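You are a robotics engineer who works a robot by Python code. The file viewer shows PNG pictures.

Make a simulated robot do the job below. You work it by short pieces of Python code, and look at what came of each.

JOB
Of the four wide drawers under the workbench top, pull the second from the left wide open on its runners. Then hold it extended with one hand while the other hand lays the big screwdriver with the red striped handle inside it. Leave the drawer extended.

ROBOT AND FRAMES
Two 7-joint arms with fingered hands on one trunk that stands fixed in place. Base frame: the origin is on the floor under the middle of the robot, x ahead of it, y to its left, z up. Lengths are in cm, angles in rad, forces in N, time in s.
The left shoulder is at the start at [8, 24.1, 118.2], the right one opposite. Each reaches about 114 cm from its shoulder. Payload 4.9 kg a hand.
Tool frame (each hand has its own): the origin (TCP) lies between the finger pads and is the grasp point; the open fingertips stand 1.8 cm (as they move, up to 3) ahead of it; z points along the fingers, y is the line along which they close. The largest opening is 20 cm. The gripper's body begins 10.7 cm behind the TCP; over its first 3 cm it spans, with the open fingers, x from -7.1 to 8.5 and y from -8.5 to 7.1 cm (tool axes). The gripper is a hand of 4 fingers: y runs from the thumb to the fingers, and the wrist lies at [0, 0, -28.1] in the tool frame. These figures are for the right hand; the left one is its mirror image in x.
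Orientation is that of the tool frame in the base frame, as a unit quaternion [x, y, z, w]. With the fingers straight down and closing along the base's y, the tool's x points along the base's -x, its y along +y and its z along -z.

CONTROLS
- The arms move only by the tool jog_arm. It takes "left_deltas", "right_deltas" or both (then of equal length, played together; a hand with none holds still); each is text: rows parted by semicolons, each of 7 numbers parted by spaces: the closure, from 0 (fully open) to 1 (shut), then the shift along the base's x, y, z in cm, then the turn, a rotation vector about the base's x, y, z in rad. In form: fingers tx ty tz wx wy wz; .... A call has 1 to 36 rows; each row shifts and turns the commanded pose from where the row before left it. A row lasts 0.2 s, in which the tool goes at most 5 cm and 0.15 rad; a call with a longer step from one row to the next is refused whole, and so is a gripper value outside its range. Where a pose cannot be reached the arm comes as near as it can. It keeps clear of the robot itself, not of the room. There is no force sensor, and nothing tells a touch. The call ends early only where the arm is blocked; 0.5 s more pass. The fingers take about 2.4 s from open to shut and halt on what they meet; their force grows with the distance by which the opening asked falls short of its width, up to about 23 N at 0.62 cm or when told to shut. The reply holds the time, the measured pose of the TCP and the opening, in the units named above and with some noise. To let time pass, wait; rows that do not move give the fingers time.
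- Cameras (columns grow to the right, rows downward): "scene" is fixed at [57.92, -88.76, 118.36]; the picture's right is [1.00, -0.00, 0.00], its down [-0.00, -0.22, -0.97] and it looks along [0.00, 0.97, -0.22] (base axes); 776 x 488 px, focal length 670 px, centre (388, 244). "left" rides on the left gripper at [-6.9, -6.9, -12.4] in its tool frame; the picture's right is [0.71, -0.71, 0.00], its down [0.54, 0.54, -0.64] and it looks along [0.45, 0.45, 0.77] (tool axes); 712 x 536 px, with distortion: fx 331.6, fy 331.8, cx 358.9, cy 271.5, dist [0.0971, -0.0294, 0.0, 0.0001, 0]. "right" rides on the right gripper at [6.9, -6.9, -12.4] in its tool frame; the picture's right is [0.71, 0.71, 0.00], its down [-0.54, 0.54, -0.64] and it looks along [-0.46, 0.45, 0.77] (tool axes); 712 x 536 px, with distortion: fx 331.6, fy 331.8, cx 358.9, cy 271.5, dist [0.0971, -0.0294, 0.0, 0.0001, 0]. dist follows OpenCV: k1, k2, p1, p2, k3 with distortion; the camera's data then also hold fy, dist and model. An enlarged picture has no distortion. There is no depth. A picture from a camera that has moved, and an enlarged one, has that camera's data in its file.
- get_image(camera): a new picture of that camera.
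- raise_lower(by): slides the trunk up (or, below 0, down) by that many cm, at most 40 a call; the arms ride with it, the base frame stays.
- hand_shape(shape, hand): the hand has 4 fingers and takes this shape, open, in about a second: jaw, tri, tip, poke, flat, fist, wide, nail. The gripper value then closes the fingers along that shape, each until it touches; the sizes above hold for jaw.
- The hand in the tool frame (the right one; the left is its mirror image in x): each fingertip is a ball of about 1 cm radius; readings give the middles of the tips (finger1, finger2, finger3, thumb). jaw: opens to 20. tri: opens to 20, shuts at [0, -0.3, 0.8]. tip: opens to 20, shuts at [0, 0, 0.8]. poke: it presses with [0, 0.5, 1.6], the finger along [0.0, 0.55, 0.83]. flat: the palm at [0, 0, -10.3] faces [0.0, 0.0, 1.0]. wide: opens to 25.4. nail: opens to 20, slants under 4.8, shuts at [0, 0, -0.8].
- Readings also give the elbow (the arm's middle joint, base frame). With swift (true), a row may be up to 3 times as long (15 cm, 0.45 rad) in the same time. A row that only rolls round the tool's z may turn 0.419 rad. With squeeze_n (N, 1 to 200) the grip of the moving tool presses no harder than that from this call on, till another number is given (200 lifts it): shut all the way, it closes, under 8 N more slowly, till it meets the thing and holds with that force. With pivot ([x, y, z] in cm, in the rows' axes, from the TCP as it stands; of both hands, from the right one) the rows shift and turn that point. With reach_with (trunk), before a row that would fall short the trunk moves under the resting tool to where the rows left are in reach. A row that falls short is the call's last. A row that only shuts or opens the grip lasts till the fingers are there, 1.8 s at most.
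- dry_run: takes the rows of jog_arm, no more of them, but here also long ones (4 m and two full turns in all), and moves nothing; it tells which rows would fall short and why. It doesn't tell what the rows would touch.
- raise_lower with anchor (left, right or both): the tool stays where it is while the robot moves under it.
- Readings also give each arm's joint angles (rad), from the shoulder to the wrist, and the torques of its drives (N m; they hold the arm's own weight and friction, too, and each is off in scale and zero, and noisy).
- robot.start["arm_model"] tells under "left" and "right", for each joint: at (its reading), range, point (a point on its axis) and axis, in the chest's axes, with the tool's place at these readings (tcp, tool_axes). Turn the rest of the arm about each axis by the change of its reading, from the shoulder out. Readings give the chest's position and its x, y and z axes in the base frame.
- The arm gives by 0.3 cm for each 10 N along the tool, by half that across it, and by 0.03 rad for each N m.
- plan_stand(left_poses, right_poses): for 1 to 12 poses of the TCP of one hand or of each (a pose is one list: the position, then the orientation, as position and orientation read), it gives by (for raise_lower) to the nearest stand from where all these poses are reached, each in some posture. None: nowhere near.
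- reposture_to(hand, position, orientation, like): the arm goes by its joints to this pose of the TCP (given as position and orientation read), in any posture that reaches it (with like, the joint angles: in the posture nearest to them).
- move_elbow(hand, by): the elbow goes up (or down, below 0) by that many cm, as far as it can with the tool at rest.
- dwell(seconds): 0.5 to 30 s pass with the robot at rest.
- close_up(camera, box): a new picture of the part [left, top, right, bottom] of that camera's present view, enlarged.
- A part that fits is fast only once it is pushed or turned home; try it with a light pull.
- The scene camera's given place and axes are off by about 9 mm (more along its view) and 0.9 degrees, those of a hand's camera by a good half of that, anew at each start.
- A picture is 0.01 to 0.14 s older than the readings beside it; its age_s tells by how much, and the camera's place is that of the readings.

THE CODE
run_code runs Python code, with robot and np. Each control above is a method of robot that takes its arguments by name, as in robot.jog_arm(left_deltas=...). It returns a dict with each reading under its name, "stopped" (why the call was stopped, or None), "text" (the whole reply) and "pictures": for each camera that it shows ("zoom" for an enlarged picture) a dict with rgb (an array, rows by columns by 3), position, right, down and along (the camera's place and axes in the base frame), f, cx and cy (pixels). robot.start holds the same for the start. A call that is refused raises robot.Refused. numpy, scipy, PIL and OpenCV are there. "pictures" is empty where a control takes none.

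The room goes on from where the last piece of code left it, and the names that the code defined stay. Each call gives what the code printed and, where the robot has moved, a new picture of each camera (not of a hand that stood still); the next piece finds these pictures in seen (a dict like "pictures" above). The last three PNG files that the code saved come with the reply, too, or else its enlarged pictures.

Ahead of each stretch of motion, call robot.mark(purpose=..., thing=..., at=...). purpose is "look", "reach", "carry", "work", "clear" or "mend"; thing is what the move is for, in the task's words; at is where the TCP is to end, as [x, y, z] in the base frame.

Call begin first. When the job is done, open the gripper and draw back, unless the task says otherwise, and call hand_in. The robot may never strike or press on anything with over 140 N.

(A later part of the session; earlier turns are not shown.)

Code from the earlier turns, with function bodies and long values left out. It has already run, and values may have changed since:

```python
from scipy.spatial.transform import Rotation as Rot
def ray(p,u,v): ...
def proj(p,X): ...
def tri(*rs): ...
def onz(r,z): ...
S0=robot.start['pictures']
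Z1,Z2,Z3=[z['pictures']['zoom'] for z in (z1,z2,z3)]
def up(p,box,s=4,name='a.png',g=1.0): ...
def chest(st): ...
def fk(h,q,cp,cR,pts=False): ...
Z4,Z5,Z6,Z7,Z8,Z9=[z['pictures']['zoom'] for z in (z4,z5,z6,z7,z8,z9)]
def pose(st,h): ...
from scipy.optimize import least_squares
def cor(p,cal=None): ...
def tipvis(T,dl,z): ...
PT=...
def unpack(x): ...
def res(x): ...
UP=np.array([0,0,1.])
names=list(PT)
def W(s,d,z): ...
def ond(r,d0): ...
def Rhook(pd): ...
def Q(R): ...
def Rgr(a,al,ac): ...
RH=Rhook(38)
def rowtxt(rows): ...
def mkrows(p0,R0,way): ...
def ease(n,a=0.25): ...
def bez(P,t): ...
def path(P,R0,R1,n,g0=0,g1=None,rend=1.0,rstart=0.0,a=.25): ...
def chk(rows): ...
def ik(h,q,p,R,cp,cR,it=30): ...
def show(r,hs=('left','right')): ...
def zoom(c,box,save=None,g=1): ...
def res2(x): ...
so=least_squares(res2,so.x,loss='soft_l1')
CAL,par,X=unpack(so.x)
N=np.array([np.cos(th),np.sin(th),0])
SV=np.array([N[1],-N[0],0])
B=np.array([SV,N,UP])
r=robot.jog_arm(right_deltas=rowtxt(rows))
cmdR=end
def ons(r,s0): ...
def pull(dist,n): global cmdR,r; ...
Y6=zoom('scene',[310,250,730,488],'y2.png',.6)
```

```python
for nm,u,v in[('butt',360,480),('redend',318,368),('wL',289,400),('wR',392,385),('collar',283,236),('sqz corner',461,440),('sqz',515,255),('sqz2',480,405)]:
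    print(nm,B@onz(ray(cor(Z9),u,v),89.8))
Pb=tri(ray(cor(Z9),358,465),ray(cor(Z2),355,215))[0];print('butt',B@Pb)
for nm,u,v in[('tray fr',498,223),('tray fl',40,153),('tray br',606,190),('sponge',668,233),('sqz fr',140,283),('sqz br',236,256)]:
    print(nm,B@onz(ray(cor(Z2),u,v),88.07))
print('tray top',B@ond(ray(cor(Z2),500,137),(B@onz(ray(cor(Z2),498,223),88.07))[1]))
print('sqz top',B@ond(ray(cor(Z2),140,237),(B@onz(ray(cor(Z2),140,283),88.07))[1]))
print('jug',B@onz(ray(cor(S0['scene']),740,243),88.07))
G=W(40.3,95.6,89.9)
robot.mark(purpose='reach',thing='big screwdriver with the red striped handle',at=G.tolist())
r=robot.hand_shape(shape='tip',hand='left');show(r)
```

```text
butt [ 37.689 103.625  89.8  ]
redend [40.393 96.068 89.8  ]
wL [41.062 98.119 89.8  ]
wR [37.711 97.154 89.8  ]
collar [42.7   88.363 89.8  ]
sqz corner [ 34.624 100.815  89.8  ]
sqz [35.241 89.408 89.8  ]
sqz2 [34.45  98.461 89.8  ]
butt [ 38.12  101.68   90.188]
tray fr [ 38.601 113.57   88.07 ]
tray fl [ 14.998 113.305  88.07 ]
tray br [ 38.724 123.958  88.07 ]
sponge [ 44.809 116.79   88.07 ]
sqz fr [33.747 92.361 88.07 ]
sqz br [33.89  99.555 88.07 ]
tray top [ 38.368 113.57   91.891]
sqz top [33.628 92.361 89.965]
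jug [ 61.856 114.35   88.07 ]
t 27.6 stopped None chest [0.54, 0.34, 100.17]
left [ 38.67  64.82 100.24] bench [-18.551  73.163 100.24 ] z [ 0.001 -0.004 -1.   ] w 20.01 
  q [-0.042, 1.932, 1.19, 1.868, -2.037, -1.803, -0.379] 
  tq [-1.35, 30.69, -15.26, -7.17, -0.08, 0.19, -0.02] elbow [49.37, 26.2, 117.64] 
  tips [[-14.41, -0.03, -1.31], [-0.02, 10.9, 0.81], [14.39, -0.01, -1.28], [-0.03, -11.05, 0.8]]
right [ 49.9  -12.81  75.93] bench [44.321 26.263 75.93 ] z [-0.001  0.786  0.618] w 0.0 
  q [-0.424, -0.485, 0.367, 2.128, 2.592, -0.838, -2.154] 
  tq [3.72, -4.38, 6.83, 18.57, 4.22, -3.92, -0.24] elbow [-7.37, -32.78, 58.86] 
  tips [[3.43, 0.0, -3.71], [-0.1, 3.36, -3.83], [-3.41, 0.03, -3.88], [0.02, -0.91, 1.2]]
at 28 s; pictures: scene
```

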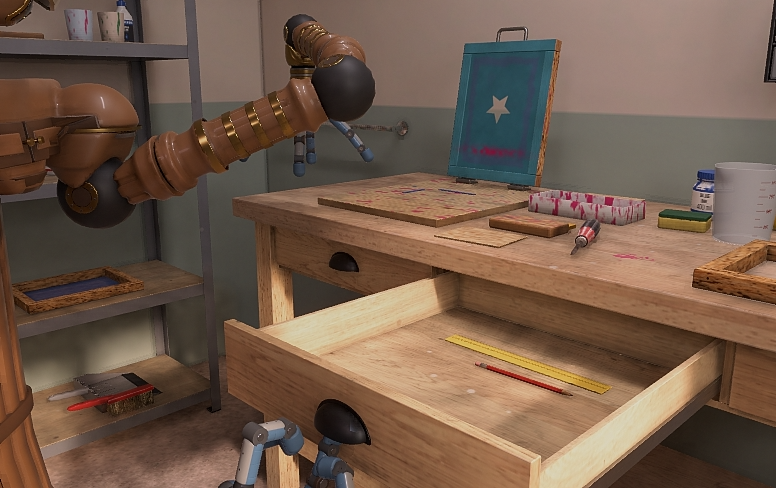

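```python
A_=W(38.1,101.7,0)-W(45.29,81.24,0);A_/=np.linalg.norm(A_);C_=np.cross(A_,UP)
RG=Rgr(A_,3,13.5)
Hc=W(40.25,95.6,89.85)
G=Hc-0.9*RG[:,2]
hov=G-7*RG[:,2]
pL,RL=pose(r,'left')
wayL=path([pL,W(12,76,103),W(34,88,103),hov],RL,RG,22,g0=0,g1=.73,rend=.93)
rowsL=mkrows(pL,RL,wayL);print(chk(rowsL))
cp2,cR2=chest(r);q=r['left_joint angles']
for g,p,R in wayL[::2]+[(0,hov,RG),(0,G,RG)]:
    q,e=ik('left',q,p,R,cp2,cR2);P=fk('left',q,cp2,cR2,True)[2]
    print(B@p,q,round(e,3),B@P[3],np.linalg.norm(P[5]-P[1]).round(1))
RP=Rgr(-SV,0,0)
ext=[(.73,G,RG),(1,hov,RG),(1,W(42,62,95),RP),(1,W(42,52,75),RP)]
print(robot.dry_run(left_deltas=rowtxt(rowsL+mkrows(hov,RG,ext)))['text'])
```

```text
(22, np.float64(3.49), np.float64(0.121))
[-18.058  73.21  100.284] [-0.052  1.926  1.198  1.855 -2.029 -1.804 -0.374] 0.0 [ 16.5    53.304 117.112] 58.3
[-14.355  73.616 100.606] [-0.13   1.93   1.189  1.862 -2.02  -1.799 -0.432] 0.0 [ 18.74   50.963 117.314] 58.0
[ -8.149  74.519 101.094] [-0.246  1.935  1.186  1.853 -1.996 -1.79  -0.519] 0.0 [ 21.739  47.186 117.553] 58.3
[ -1.306  75.851 101.544] [-0.35   1.94   1.198  1.812 -1.957 -1.78  -0.608] 0.0 [ 24.009  43.605 117.727] 59.6
[  5.466  77.535 101.871] [-0.421  1.946  1.227  1.74  -1.91  -1.766 -0.693] 0.0 [ 25.338  41.029 117.859] 61.8
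[ 12.142  79.586 102.042] [-0.458  1.952  1.27   1.637 -1.857 -1.749 -0.779] 0.0 [ 25.926  39.704 117.946] 64.9
[ 18.687  82.025 102.003] [-0.457  1.956  1.327  1.502 -1.802 -1.73  -0.867] 0.0 [ 25.912  39.775 117.906] 68.6
[ 25.047  84.894 101.663] [-0.418  1.954  1.394  1.328 -1.744 -1.71  -0.955] 0.0 [ 25.3    41.356 117.593] 72.9
[ 31.105  88.266 100.846] [-0.332  1.942  1.469  1.099 -1.683 -1.689 -1.033] 0.0 [ 23.834  44.641 116.792] 77.7
[36.04  91.849 99.356] [-0.198  1.914  1.543  0.813 -1.622 -1.667 -1.072] 0.0 [ 21.04   49.494 115.336] 82.3
[38.398 94.274 97.792] [-0.074  1.882  1.58   0.558 -1.587 -1.648 -0.934] 0.0 [ 17.87   53.661 113.819] 85.0
[38.646 94.61  97.522] [-0.052  1.877  1.586  0.515 -1.582 -1.644 -0.911] 0.0 [ 17.243  54.351 113.576] 85.3
[40.067 95.487 90.724] [-0.071  1.798  1.604  0.547 -1.562 -1.565 -0.927] 0.0 [ 18.534  54.427 110.115] 85.0
every row is in reach
left fingertips at the last pose, as now bent (base frame): [[76.6, -3.4, 76.4], [74.2, 14.6, 74.4], [56.2, 17.0, 76.3], [58.6, -1.0, 74.3]]
at 28 s; pictures: scene
```

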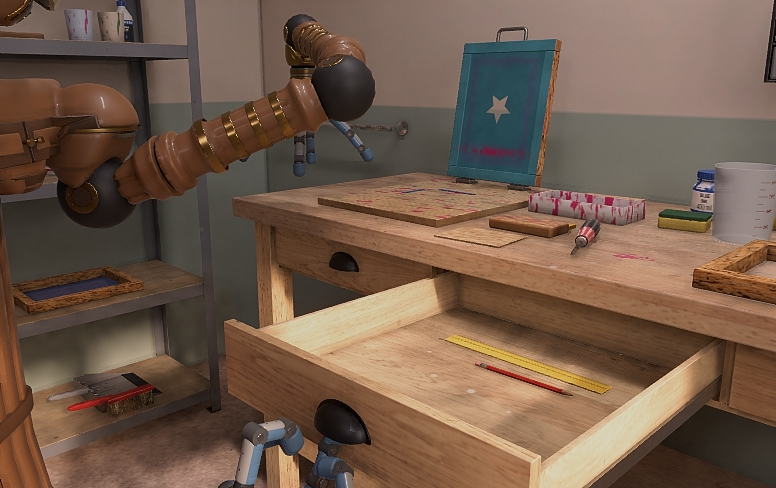

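```python
robot.mark(purpose='reach',thing='big screwdriver with the red striped handle',at=G.tolist())
rowsR=[[0,*(0.2*N*(i<4)),0,0,0] for i in range(len(rowsL))]
r=robot.jog_arm(left_deltas=rowtxt(rowsL),right_deltas=rowtxt(rowsR));cmdR=cmdR+0.8*N;show(r)
st3=r;p3,R3=pose(r,'left');print('err',B@(p3-hov),Rot.from_matrix(R3@RG.T).as_rotvec())
Y8=zoom('left',[200,100,520,420],'y1.png',.8)
Y9=zoom('scene',[490,130,670,270],'y2.png',.8)
```

```text
t 33.2 stopped None chest [0.69, 0.23, 100.16]
left [94.14 39.09 97.86] bench [38.848 94.24  97.86 ] z [ 0.206  0.125 -0.97 ] w 5.43 
  q [-0.106, 1.881, 1.529, 0.618, -1.548, -1.663, -0.963] 
  tq [-1.29, 46.61, -10.2, -2.6, 0.21, 0.51, -0.02] elbow [50.82, 24.02, 114.04] 
  tips [[-14.53, -0.05, -1.41], [-0.01, 3.71, 0.83], [14.4, -0.05, -1.1], [-0.07, -3.69, 0.75]]
right [ 50.36 -12.34  75.7 ] bench [44.313 26.921 75.7  ] z [0.002 0.789 0.615] w 0.0 
  q [-0.426, -0.478, 0.36, 2.124, 2.581, -0.827, -2.155] 
  tq [3.71, -3.74, 7.86, 23.03, 4.98, -4.75, 0.0] elbow [-7.3, -32.48, 58.72] 
  tips [[3.43, 0.0, -3.71], [-0.1, 3.36, -3.83], [-3.41, 0.03, -3.88], [-0.07, -0.17, 0.91]]
err [ 0.203 -0.37   0.338] [-0.002 -0.002 -0.002]
at 33 s; pictures: scene, right, left, y1.png, y2.png
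```

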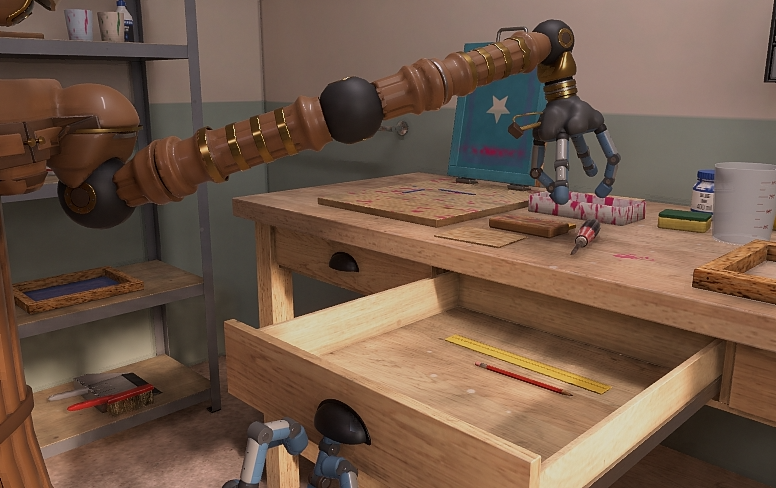

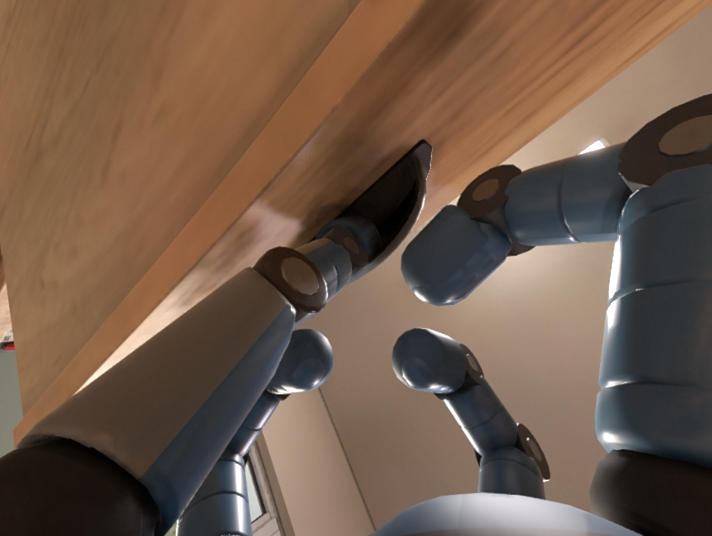

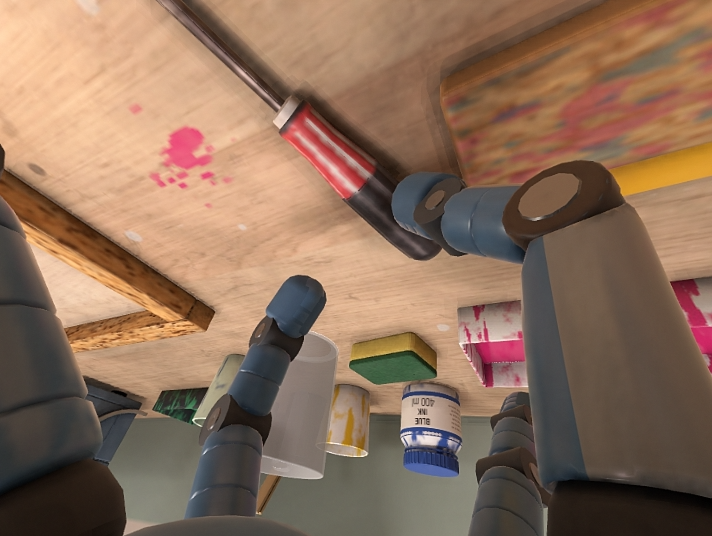

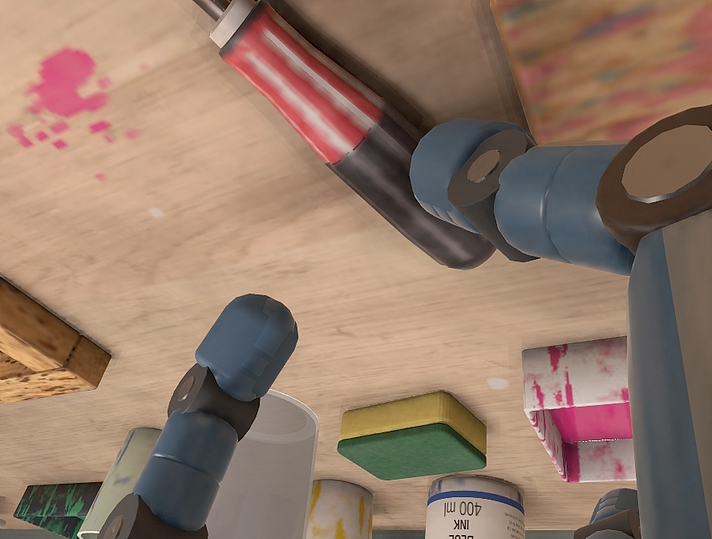

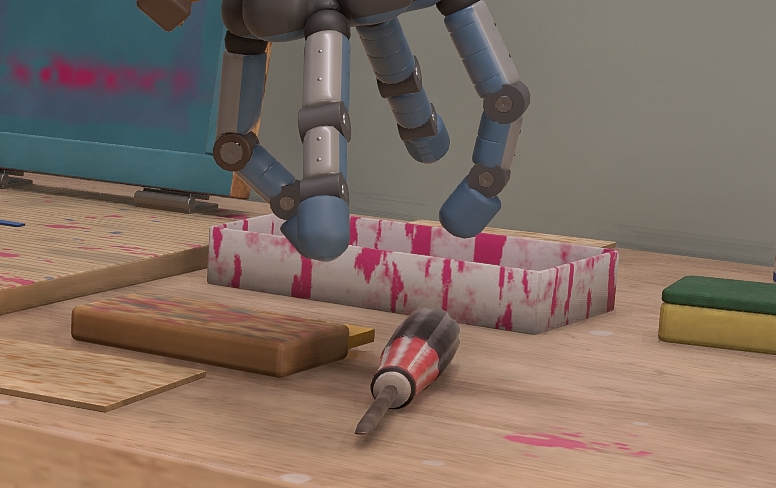

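```python
S3=dict(seen)
for k in S3:S3[k]['cam']=k
T3=np.array(st3['left_fingertips'])
Y10=zoom('left',[130,0,480,264],'y1.png',.9)
Y11=zoom('scene',[510,160,630,260],'y2.png',.8)
for nm in('spot2','spot3','spot4','pink','collar','tip'):
    P=X[names.index(nm)];print(nm,proj(cor(S3['left']),P),proj(cor(Y8),P),proj(cor(Y10),P))
print(proj(cor(Y8),p3+T3@R3.T),proj(cor(Y9),p3+T3@R3.T))
```

```text
spot2 [[79.664 -3.961]] [[ -92.697 -152.591]] [[-81.964   6.409]]
spot3 [[237.359 225.4  ]] [[147.998 209.773]] [[210.915 447.335]]
spot4 [[438.913 325.233]] [[490.587 379.504]] [[627.779 653.864]]
pink [[195.607 129.034]] [[82.611 51.18 ]] [[131.351 254.358]]
collar [[275.815 105.08 ]] [[214.925   9.3  ]] [[292.351 203.399]]
tip [[113.271 -51.94 ]] [[ -38.217 -228.385]] [[-15.672 -85.818]]
[[-396.611 -237.856]
 [ 267.356  328.864]
 [ 626.88   511.369]
 [ 452.331  180.071]] [[326.601 241.266]
 [461.156 215.03 ]
 [430.558 147.009]
 [324.416 235.898]]
at 33 s; pictures: y1.png, y2.png
```

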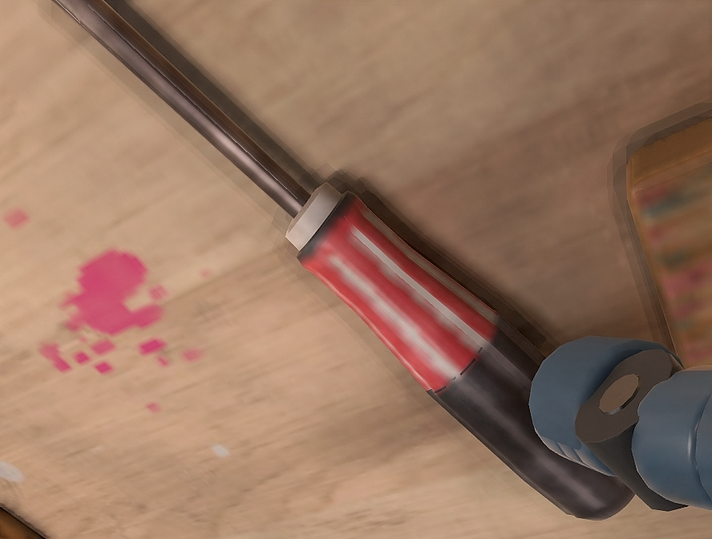

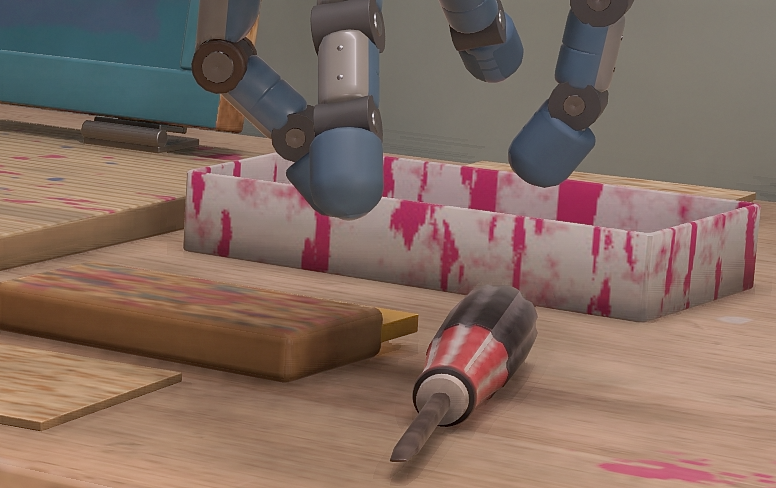

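```python
PT['spot3']+= [(Y10,220,451)];PT['spot4']+=[(Y8,498,384)];PT['spot2']+=[(S3['left'],86,3)];PT['collar']+=[(Y10,306,210)]
def res3(x):
    cal,par,X=unpack(x)
    e=list((proj(cor(Y8,cal),p3+R3@(T3[1]+[0,.35,-.15]))[0]-[256,336])/5)+list((proj(cor(Y8,cal),p3+R3@(T3[3]+[0,-.35,-.15]))[0]-[460,171])/6)
    e+=list((proj(cor(Y9,cal),p3+R3@(T3[1]+[0,.35,-.15]))[0]-[462,214])/3)
    return np.r_[res2(x),e]
so=least_squares(res3,so.x,loss='soft_l1');CAL,par,X=unpack(so.x);print(CAL,par,so.cost);print(np.round(res3(so.x),1))
for k,P in zip(names,X): print(k,B@P)
zt=par[2]
for nm,u,v in[('redL',430,392),('redR',496,312),('neckL',300,260),('neckR',357,195),('blackL',500,465),('shaft',75,3),('butt',610,505)]:
    print(nm,B@onz(ray(cor(Y10),u,v),zt+1.65))
# width by angles
o,d1=ray(cor(Y10),430,392);_,d2=ray(cor(Y10),497,313)
dm=(d1+d2)/2;Pm=onz((o,dm),zt+1.6);print('mid',B@Pm,'dist',np.linalg.norm(Pm-o))
n1=np.cross(d1,A_);n1/=np.linalg.norm(n1);n2=np.cross(d2,A_);n2/=np.linalg.norm(n2);print('radius',(Pm-o)@n1,(Pm-o)@n2)
print('butt',tri(ray(cor(Y10),600,490),ray(cor(Y11),499,318),ray(cor(Z9),358,465)))
print('sqz top corner',B@tri(ray(cor(Y10),632,160),ray(cor(Y11),287,338))[0],B@onz(ray(cor(Y10),632,160),zt+1.9),B@onz(ray(cor(Y10),683,366),zt+1.9))
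for nm,a,b in[('DIP',(485,165),(295,138)),('PIP',(668,166),(218,66))]:
    P,e=tri(ray(cor(Y8),*a),ray(cor(Y11),*b));print(nm,R3.T@(P-p3),e)
```

```text
{'scene': array([-0.15 , -0.049,  1.238, -0.011, -0.003,  0.   ]), 'right': array([-0.164,  0.055,  0.382,  0.001,  0.006, -0.002]), 'left': array([ 0.165, -0.147,  0.267,  0.006, -0.001,  0.   ])} [ 0.785 73.682 88.021 83.371  0.238  1.665 79.275] 16.06284665757581
[-0.3 -0.1  1.4 -1.1 -0.3  0.  -0.6  0.2  0.8  0.2  1.1 -0.4  0.6 -0.5  0.5  1.1 -0.1  0.   0.1 -0.   0.2 -0.3  0.2  0.1  0.1  0.1  0.1  0.6  0.1  0.3  0.2
  0.3 -0.8  0.3 -0.   0.  -0.   0.   0.   0.1  0.2  0.7 -0.1 -0.2  0.2  0.   0.1 -0.2  0.4  0.3 -0.1 -0.3 -0.2 -0.1  0.  -0.1  0.1 -0.6  0.7  0.1  0.3 -0.3
  0.3 -1.8 -1.4 -0.3 -0.8 -0.8 -0.5 -0.5  0.9 -0.2  0.1 -0.   0.7  0.3  0.6 -0.7 -0.2 -0.6 -0.5  0.1  0.6  0.   0.3  0.2  0.   0.1  0.1  0.2 -0.1  0.2 -0.1
  0.3 -0.3 -0.  -0.8  0.4 -0.5  0.5  0.9 -0.5 -0.4 -0.2 -0.2  0.5  0.7 -0.3 -0.9 -0.   0.2  0.9  0.   0.1  0.4  0.   0.1 -0.2 -0.5 -0.1 -0.4  0.1  0.7  0.1
  0.2  0.2 -0.8  0.2  0.1  0.2 -1.2  0.4  0.3  0.3 -0.2 -0.2  0.1 -0.2 -0.9 -0.4  0.5  0.6  1.7  0.6  0.1  0.5  0.2  1.4 -0.7]
spot [45.871 74.496 88.027]
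spot2 [49.145 81.708 88.042]
pink [49.218 88.825 88.021]
spot3 [52.853 96.553 88.025]
spot4 [ 41.088 117.197  88.008]
tip [45.215 81.435 88.868]
collar [42.398 89.374 89.287]
pullL [39.03  79.058 75.385]
pullR [49.398 79.173 75.341]
corner [-51.278  73.826  88.026]
board [-27.299  83.761  89.851]
drR [71.758 79.324 71.152]
dr3 [73.852 79.33  71.04 ]
sq [ 34.246 101.708  89.526]
redL [41.982 95.918 89.671]
redR [38.684 94.017 89.671]
neckL [43.215 90.362 89.671]
neckR [40.631 89.484 89.671]
blackL [41.183 99.795 89.671]
shaft [44.233 83.273 89.671]
butt [ 38.121 103.113  89.671]
mid [40.272 94.975 89.621] dist 22.51804919568311
radius -1.583029690170676 1.5840657015997
butt (array([98.961, 45.042, 90.081]), [0.06, 0.2, 0.22])
sqz top corner [34.061 91.519 89.987] [33.888 91.397 89.921] [34.161 97.641 89.921]
DIP [-1.079 -5.024 -1.61 ] [0.06, 0.06]
PIP [-1.105 -7.447 -4.962] [0.06, 0.06]
at 33 s; pictures: none, as the robot has not moved
```

```python
A_=W(38.1,101.8,0)-W(45.21,81.43,0);A_/=np.linalg.norm(A_);C_=np.cross(A_,UP)
RG=Rgr(A_,3,12.3)
Hc=W(40.25,95.3,89.65)
G=Hc-0.95*RG[:,2]
robot.mark(purpose='reach',thing='big screwdriver with the red striped handle',at=G.tolist())
way=path([p3,G-3*RG[:,2],G],R3,RG,8,g0=.73,g1=.775,rend=.6,a=.45)
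rows=mkrows(p3,R3,way);print(chk(rows))
d=robot.dry_run(left_deltas=rowtxt(rows));print(d['text'])
if 'every row' in d['text']:
    r=robot.jog_arm(left_deltas=rowtxt(rows));show(r)
    p4,R4=pose(r,'left');print('err',B@(p4-G),Rot.from_matrix(R4@RG.T).as_rotvec());print((p4+np.array(r['left_fingertips'])@R4.T)@B.T)
    Y12=zoom('left',[200,100,520,400],'y1.png',.9)
    Y13=zoom('scene',[530,180,650,270],'y2.png',.8)
```

```text
(8, np.float64(1.37), np.float64(0.007))
every row is in reach
left fingertips at the last pose, as now bent (base frame): [[89.1, 26.0, 91.0], [99.1, 37.4, 90.4], [101.7, 52.1, 92.2], [92.6, 40.6, 88.9]]
t 35.1 stopped None chest [0.63, 0.21, 100.02]
left [95.69 38.98 90.46] bench [40.021 95.259 90.46 ] z [ 0.186  0.116 -0.976] w 4.62 
  q [-0.098, 1.801, 1.567, 0.597, -1.55, -1.592, -0.948] 
  tq [-1.82, 45.17, -9.46, -3.42, 0.28, 0.45, 0.09] elbow [52.17, 24.23, 110.27] 
  tips [[-14.14, -0.05, -1.03], [0.04, 3.2, 0.8], [14.6, 0.04, -1.29], [0.0, -3.08, 0.89]]
right [ 50.33 -12.36  75.71] bench [44.306 26.885 75.71 ] z [-0.001  0.789  0.614] w 0.0 
  q [-0.426, -0.476, 0.36, 2.126, 2.581, -0.827, -2.154] 
  tq [2.72, -3.31, 6.41, 22.0, 4.91, -4.95, -0.1] elbow [-7.13, -32.49, 58.32] 
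  tips [[3.43, 0.0, -3.71], [-0.1, 3.36, -3.83], [-3.41, 0.03, -3.88], [-0.07, -0.17, 0.91]]
err [-0.054  0.072 -0.117] [-0.003  0.     0.002]
[[ 44.469  81.801  90.758]
 [ 43.117  96.395  90.365]
 [ 34.981 108.878  92.446]
 [ 37.338  94.395  88.934]]
at 35 s; pictures: scene, left, y1.png, y2.png
```

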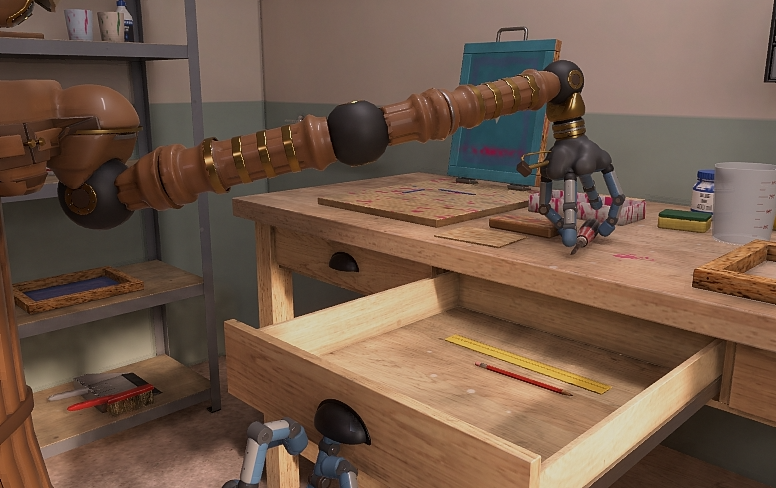

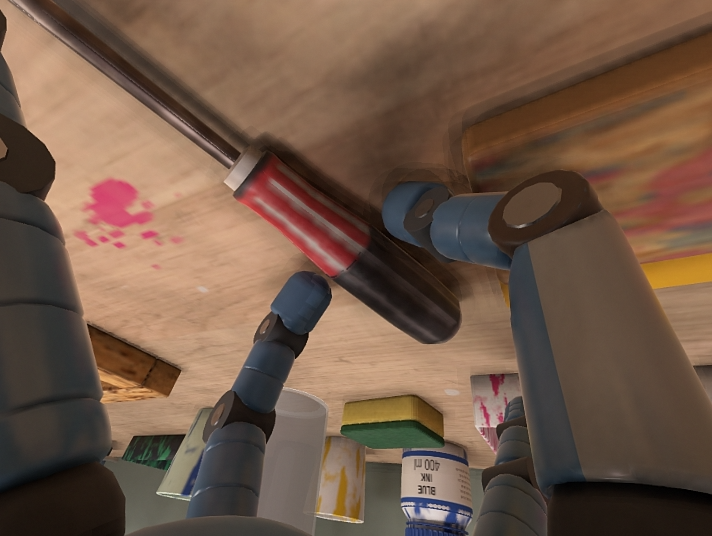

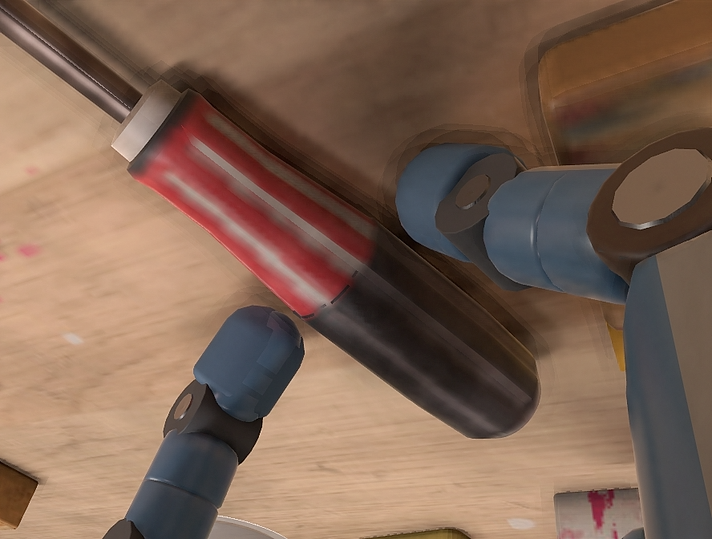

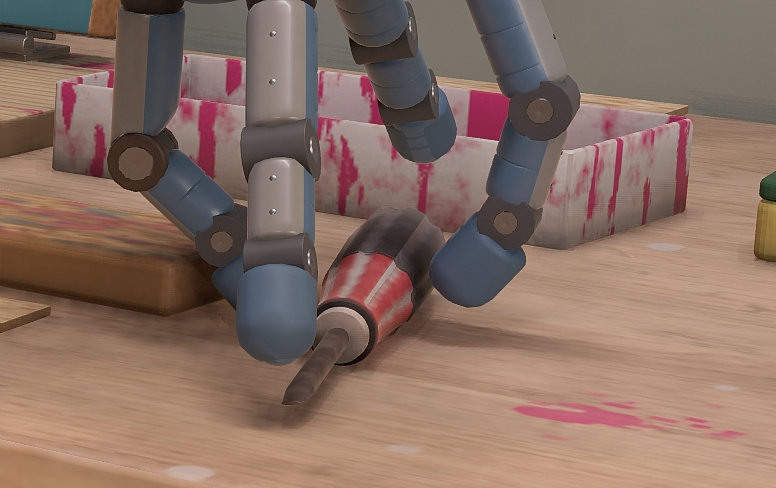

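```python
robot.mark(purpose='reach',thing='big screwdriver with the red striped handle',at=G.tolist())
r=robot.jog_arm(left_deltas='1 0 0 0 0 0 0',squeeze_n=18);show(r,['left'])
if 2.3<r['left_grip_width']<3.8:
    up1=G-5.5*RG[:,2]-1.5*N
    robot.mark(purpose='carry',thing='big screwdriver with the red striped handle',at=up1.tolist())
    rows=mkrows(G,RG,path([G,G-3*RG[:,2],up1],RG,RG,6,g0=1,a=.45))
    r=robot.jog_arm(left_deltas=rowtxt(rows));show(r)
Y12=zoom('left',[200,100,520,400],'y1.png',.9)
Y13=zoom('scene',[510,150,660,270],'y2.png',.8)
```

```text
t 36.7 stopped None chest [0.66, 0.22, 100.01]
left [95.86 39.1  90.44] bench [40.057 95.464 90.44 ] z [ 0.185  0.114 -0.976] w 2.82 
  q [-0.094, 1.799, 1.569, 0.592, -1.548, -1.592, -0.946] 
  tq [-0.66, 48.34, -9.35, -2.97, 0.27, 0.59, 0.05] elbow [51.76, 24.01, 110.11] 
  tips [[-12.85, 0.0, 0.18], [0.01, 2.07, 0.57], [13.0, 0.06, -0.06], [0.03, -2.18, 0.73]]
t 38.5 stopped None chest [0.67, 0.21, 100.01]
left [93.42 38.15 95.86] bench [39.005 93.066 95.86 ] z [ 0.186  0.117 -0.976] w 2.73 
  q [-0.164, 1.874, 1.557, 0.709, -1.602, -1.644, -0.995] 
  tq [-2.1, 47.77, -10.97, -3.27, 0.28, 0.44, 0.02] elbow [51.01, 21.01, 113.42] 
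  tips [[-12.49, -0.03, 0.31], [-0.04, 2.07, 0.66], [11.61, 0.02, 0.65], [0.04, -2.14, 0.68]]
right [ 50.34 -12.36  75.71] bench [44.313 26.892 75.71 ] z [-0.001  0.789  0.614] w 0.0 
  q [-0.426, -0.478, 0.36, 2.128, 2.581, -0.827, -2.154] 
  tq [3.76, -2.81, 7.25, 21.65, 4.8, -4.37, -0.14] elbow [-7.13, -32.49, 58.32] 
  tips [[3.43, 0.0, -3.71], [-0.1, 3.36, -3.83], [-3.41, 0.03, -3.88], [-0.07, -0.17, 0.91]]
at 39 s; pictures: scene, left, y1.png, y2.png
```

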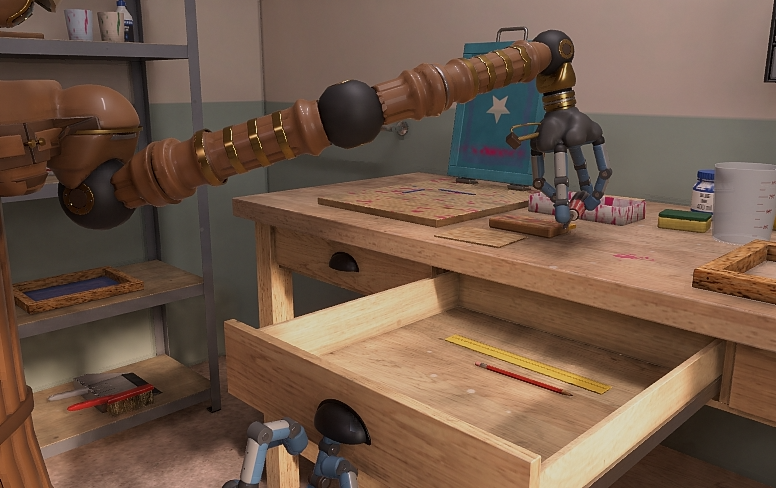

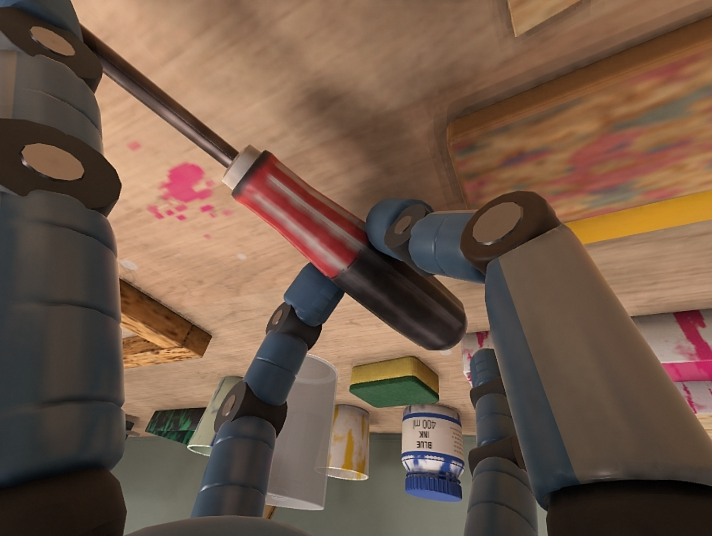

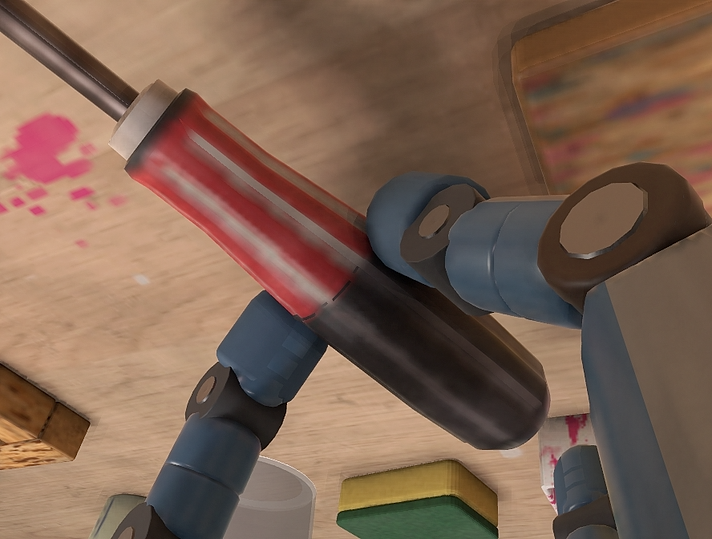

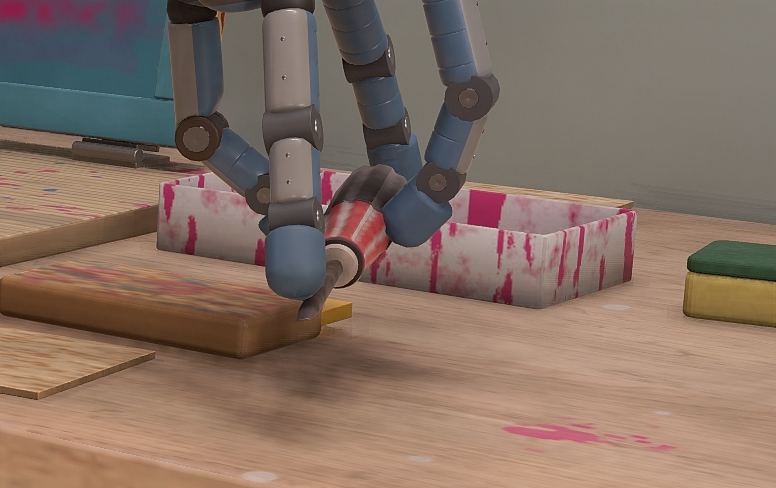

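```python
st5=r
g=robot.get_image(camera='left');print(g['text'])
L5=g['pictures']['left'];L5['cam']='left'
Y14=zoom('left',[0,0,520,400],'y1.png',.8)
Y15=zoom('scene',[525,165,635,245],'y2.png',.7)
```

```text
taken
at 39 s; pictures: y1.png, y2.png
```

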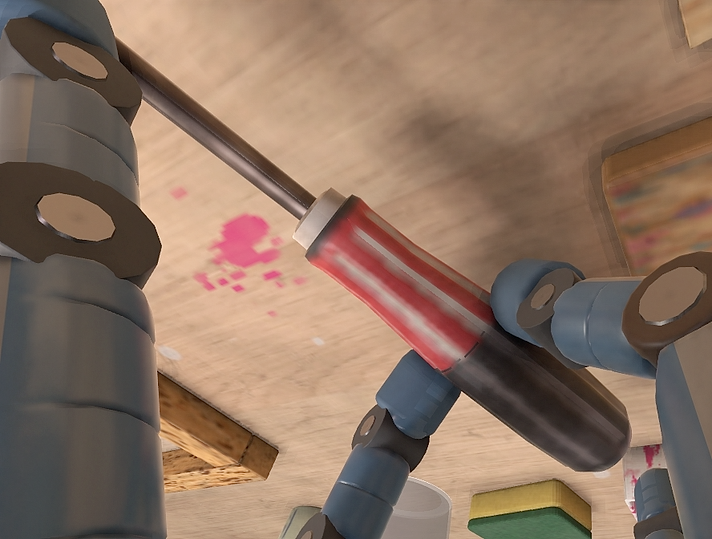

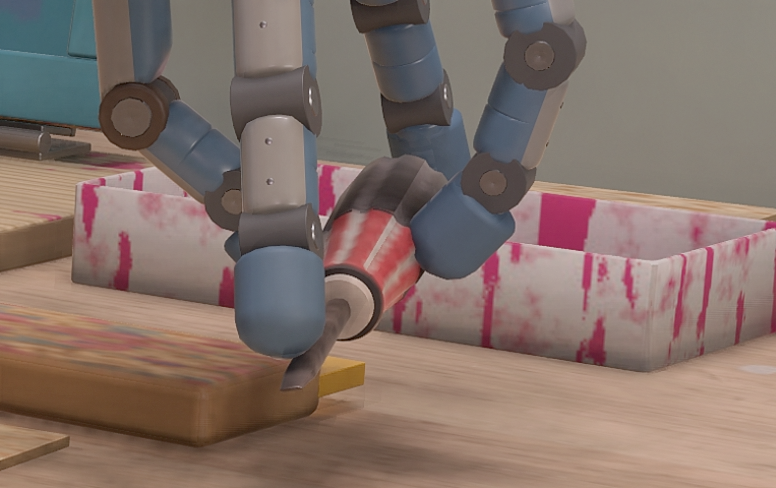

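```python
p5,R5=pose(st5,'left')
Pc,e=tri(ray(cor(Y14),310,212),ray(cor(Y15),338,305));print('collar',R5.T@(Pc-p5),e,B@Pc)
Pb,e=tri(ray(cor(Y14),595,438),ray(cor(Y15),410,190));print('butt',R5.T@(Pb-p5),e)
Ps,e=tri(ray(cor(Y14),128,58),ray(cor(Y15),308,358));print('shaft',R5.T@(Ps-p5),e)
o,d=ray(cor(Y15),291,386);ts=np.linspace(110,135,2500);Pt=o+ts[:,None]*d
Pt=Pt[np.argmin(np.abs(np.linalg.norm(Pt-Pc,axis=1)-8.45)+1e3*(Pt@N>Pc@N))];print('tip',R5.T@(Pt-p5),B@Pt)
RP=Rgr(-SV,0,0)
over=W(40,50,79.5)
way=path([p5,W(39,70,99),W(40,50,100),over],R5,RP,22,g0=1,rend=.8,a=.3)
for g_,p,R in way[::2]: print(B@p,B@(p+R@(R5.T@(Pt-p5))),B@(p+R@[13,0,1.8]))
rows=mkrows(p5,R5,way);print(chk(rows))
d=robot.dry_run(left_deltas=rowtxt(rows));print(d['text'])
```

```text
collar [-6.501  0.088  1.072] [0.03, 0.03] [41.457 87.1   94.514]
butt [ 6.562 -0.1    0.332] [0.2, 0.2]
shaft [-11.671   0.131   1.48 ] [0.06, 0.06]
tip [-14.932   0.365   1.497] [44.607 79.301 93.746]
[39.005 92.699 95.91 ] [44.751 78.99  93.817] [ 34.865 105.101  94.77 ]
[39.011 89.881 96.281] [45.839 76.654 94.345] [ 33.872 101.888  94.993]
[39.044 84.863 96.871] [47.688 72.708 95.178] [32.219 95.969 95.351]
[39.122 78.747 97.398] [49.74  68.237 95.934] [30.446 88.439 95.654]
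[39.241 72.505 97.583] [51.543 64.003 96.27 ] [28.964 80.443 95.684]
[39.399 66.278 97.174] [53.001 60.053 95.924] [27.855 72.201 95.198]
[39.589 60.214 95.737] [54.067 56.463 94.461] [27.157 63.929 93.765]
[39.787 54.863 92.596] [54.689 53.699 91.205] [26.874 56.248 90.709]
[39.935 51.395 87.595] [54.867 51.76  86.098] [26.935 51.395 85.795]
[39.991 50.181 82.706] [54.923 50.546 81.209] [26.991 50.181 80.906]
[40.    50.002 79.871] [54.932 50.367 78.374] [27.    50.002 78.071]
(22, np.float64(3.12), np.float64(0.091))
every row is in reach
left fingertips at the last pose, as now bent (base frame): [[72.5, -1.7, 79.1], [65.2, 8.6, 78.8], [55.5, 15.4, 78.9], [62.2, 5.7, 78.8]]
at 39 s; pictures: scene
```

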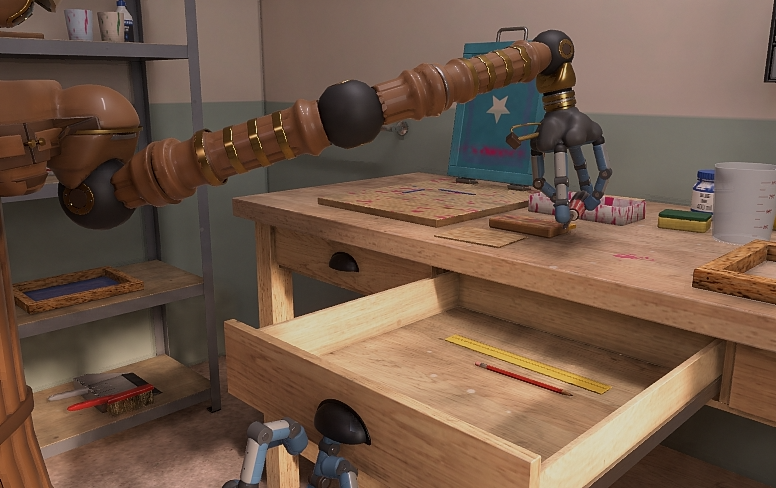

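```python
robot.mark(purpose='carry',thing='big screwdriver with the red striped handle',at=W(40,50,75).tolist())
r=robot.jog_arm(left_deltas=rowtxt(rows));show(r)
st6=r;p6,R6=pose(r,'left')
Y16=zoom('left',[0,0,712,536],'y1.png',.9)
Y17=zoom('scene',[350,290,630,440],'y2.png',.8)
```

```text
t 44.1 stopped None chest [0.6, 0.07, 100.0]
left [63.82  7.11 79.53] bench [40.059 50.188 79.53 ] z [-0.001 -0.003 -1.   ] w 2.77 
  q [-1.183, 1.66, 1.468, 1.854, -1.684, -1.641, 0.106] 
  tq [-2.15, 35.04, -17.53, -1.66, -0.11, 0.25, 0.03] elbow [28.68, -15.58, 104.48] 
  tips [[-12.49, -0.03, 0.31], [-0.05, 2.28, 0.67], [11.61, 0.02, 0.65], [0.04, -2.14, 0.68]]
right [ 50.31 -12.39  75.72] bench [44.313 26.85  75.72 ] z [-0.001  0.789  0.614] w 0.0 
  q [-0.426, -0.476, 0.36, 2.126, 2.58, -0.826, -2.154] 
  tq [3.78, -3.22, 6.16, 21.33, 5.04, -4.36, -0.19] elbow [-6.97, -32.63, 58.36] 
  tips [[3.43, 0.0, -3.71], [-0.1, 3.36, -3.83], [-3.41, 0.03, -3.88], [0.01, -0.25, 0.96]]
at 44 s; pictures: scene, left, y1.png, y2.png
```

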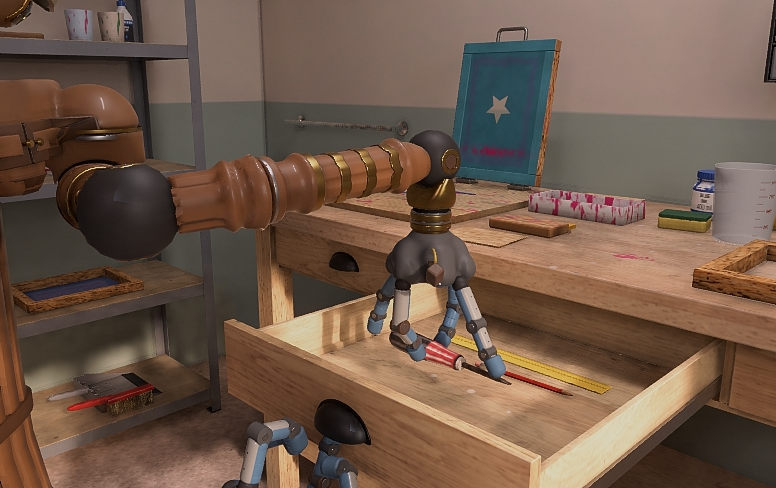

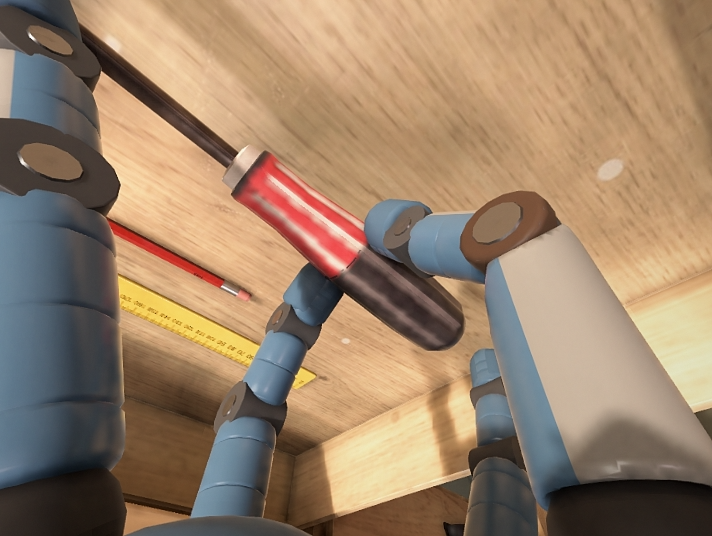

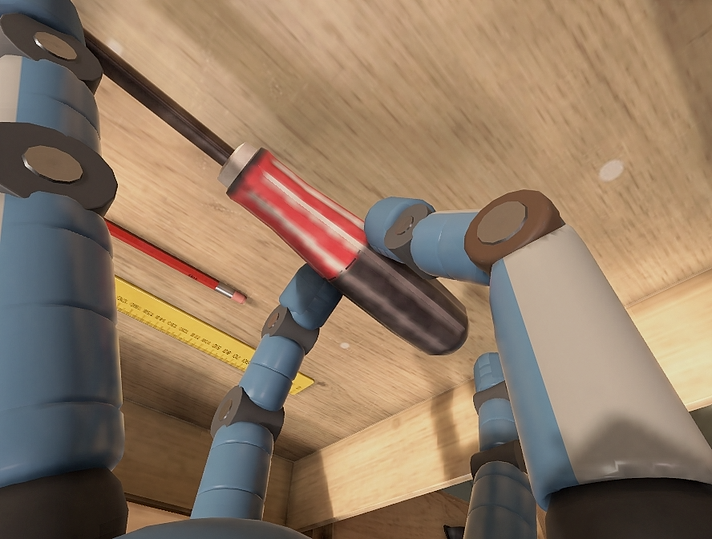

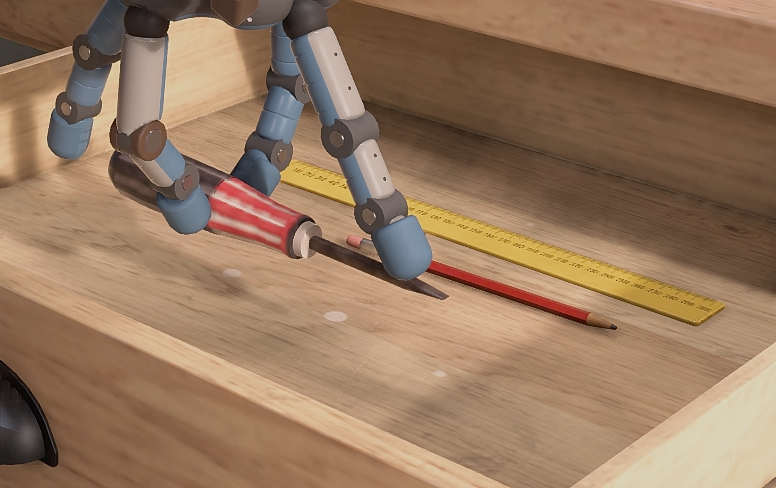

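```python
print('eraser',B@tri(ray(cor(Y16),243,300),ray(cor(Y17),350,241))[0],tri(ray(cor(Y16),243,300),ray(cor(Y17),350,241))[1])
P,e=tri(ray(cor(Y16),114,46),ray(cor(Y17),336,317));print('spot',B@P,e)
P,e=tri(ray(cor(Y16),314,383),ray(cor(Y17),272,175));print('ruler',B@P,e)
P,e=tri(ray(cor(Y16),228,165),ray(cor(Y17),312,243));print('collar',B@P,R6.T@(P-p6),e)
print('tip',B@ond(ray(cor(Y17),446,297),50.4),'butt',B@ond(ray(cor(Y17),112,172),50.1))
```

```text
eraser [39.915 62.17  72.715] [0.04, 0.04]
spot [50.604 49.092 76.845] [1.52, 1.52]
ruler [28.483 68.076 71.943] [0.27, 0.27]
collar [46.359 50.572 78.259] [-6.301  0.385  1.263] [0.16, 0.16]
tip [54.754 50.4   78.01 ] butt [31.825 50.1   78.203]
at 44 s; pictures: none, as the robot has not moved
```

```python
for a,b in[((114,46),(232,273)),((114,46),(439,374)),((222,289),(370,245))]:
    P,e=tri(ray(cor(Y16),*a),ray(cor(Y17),*b));print(B@P,e)
for z in(72,72.4,72.8):
    print(z,B@onz(ray(cor(Y16),114,46),z),[(B@onz(ray(cor(Y17),*b),z)).round(1) for b in[(232,273),(336,317)]],'corner',B@onz(ray(cor(Y16),293,460),z),B@onz(ray(cor(Y16),640,303),z),B@onz(ray(cor(Y17),200,119),z),B@onz(ray(cor(Y17),10,184),z))
```

```text
[48.373 45.612 80.626] [3.12, 3.12]
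[53.058 52.699 72.414] [0.06, 0.06]
[41.726 61.771 73.176] [0.08, 0.08]
72 [53.241 52.965 72.   ] [array([36.9, 54.9, 72. ]), array([44.7, 54.7, 72. ])] corner [18.83  83.272 72.   ] [17.442 41.29  72.   ] [18.063 72.838 72.   ] [17.57  54.931 72.   ]
72.4 [53.107 52.765 72.4  ] [array([37.5, 54.3, 72.4]), array([45.2, 54. , 72.4])] corner [19.402 82.451 72.4  ] [18.043 41.329 72.4  ] [18.798 72.025 72.4  ] [18.309 54.273 72.4  ]
72.8 [52.974 52.565 72.8  ] [array([38. , 53.6, 72.8]), array([45.7, 53.4, 72.8])] corner [19.975 81.629 72.8  ] [18.644 41.369 72.8  ] [19.532 71.211 72.8  ] [19.048 53.615 72.8  ]
at 44 s; pictures: none, as the robot has not moved
```

```python
dn=p6-4.65*UP
robot.mark(purpose='carry',thing='big screwdriver with the red striped handle',at=dn.tolist())
rows=mkrows(p6,R6,path([p6,dn],R6,R6,7,g0=1,a=.5))
r=robot.jog_arm(left_deltas=rowtxt(rows));show(r,['left'])
Y18=zoom('scene',[370,335,530,435],'y1.png',.8)
robot.mark(purpose='clear',thing='big screwdriver with the red striped handle',at=dn.tolist())
r=robot.jog_arm(left_deltas='0.68 0 0 0 0 0 0');show(r)
Y19=zoom('scene',[370,335,530,435],'y2.png',.8)
```

```text
t 46.0 stopped None chest [0.52, 0.07, 100.52]
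left [63.79  7.09 74.73] bench [40.052 50.153 74.73 ] z [-0.003 -0.003 -1.   ] w 2.77 
  q [-1.185, 1.599, 1.532, 1.868, -1.607, -1.597, 0.101] 
  tq [-2.53, 35.63, -17.37, -1.73, -0.06, 0.17, -0.08] elbow [28.59, -15.55, 102.17] 
  tips [[-12.49, -0.03, 0.31], [-0.05, 2.28, 0.67], [11.61, 0.02, 0.65], [0.04, -2.14, 0.68]]
t 47.7 stopped None chest [0.5, 0.05, 100.52]
left [63.81  7.01 74.76] bench [40.122 50.11  74.76 ] z [-0.001 -0.003 -1.   ] w 6.39 
  q [-1.185, 1.599, 1.532, 1.866, -1.607, -1.597, 0.103] 
  tq [-1.65, 34.04, -16.85, -1.34, 0.03, 0.23, 0.01] elbow [28.83, -15.69, 101.92] 
  tips [[-14.27, 0.01, -1.15], [0.01, 4.16, 0.76], [14.53, -0.03, -1.24], [0.03, -4.19, 0.71]]
right [ 50.38 -12.36  75.82] bench [44.342 26.921 75.82 ] z [-0.001  0.789  0.614] w 0.0 
  q [-0.424, -0.476, 0.354, 2.114, 2.585, -0.834, -2.161] 
  tq [3.5, -3.12, 7.19, 21.92, 4.93, -4.19, -0.1] elbow [-7.05, -32.53, 58.95] 
  tips [[3.43, 0.0, -3.71], [-0.1, 3.36, -3.83], [-3.41, 0.03, -3.88], [0.01, -0.34, 1.09]]
at 48 s; pictures: scene, left, y1.png, y2.png
```

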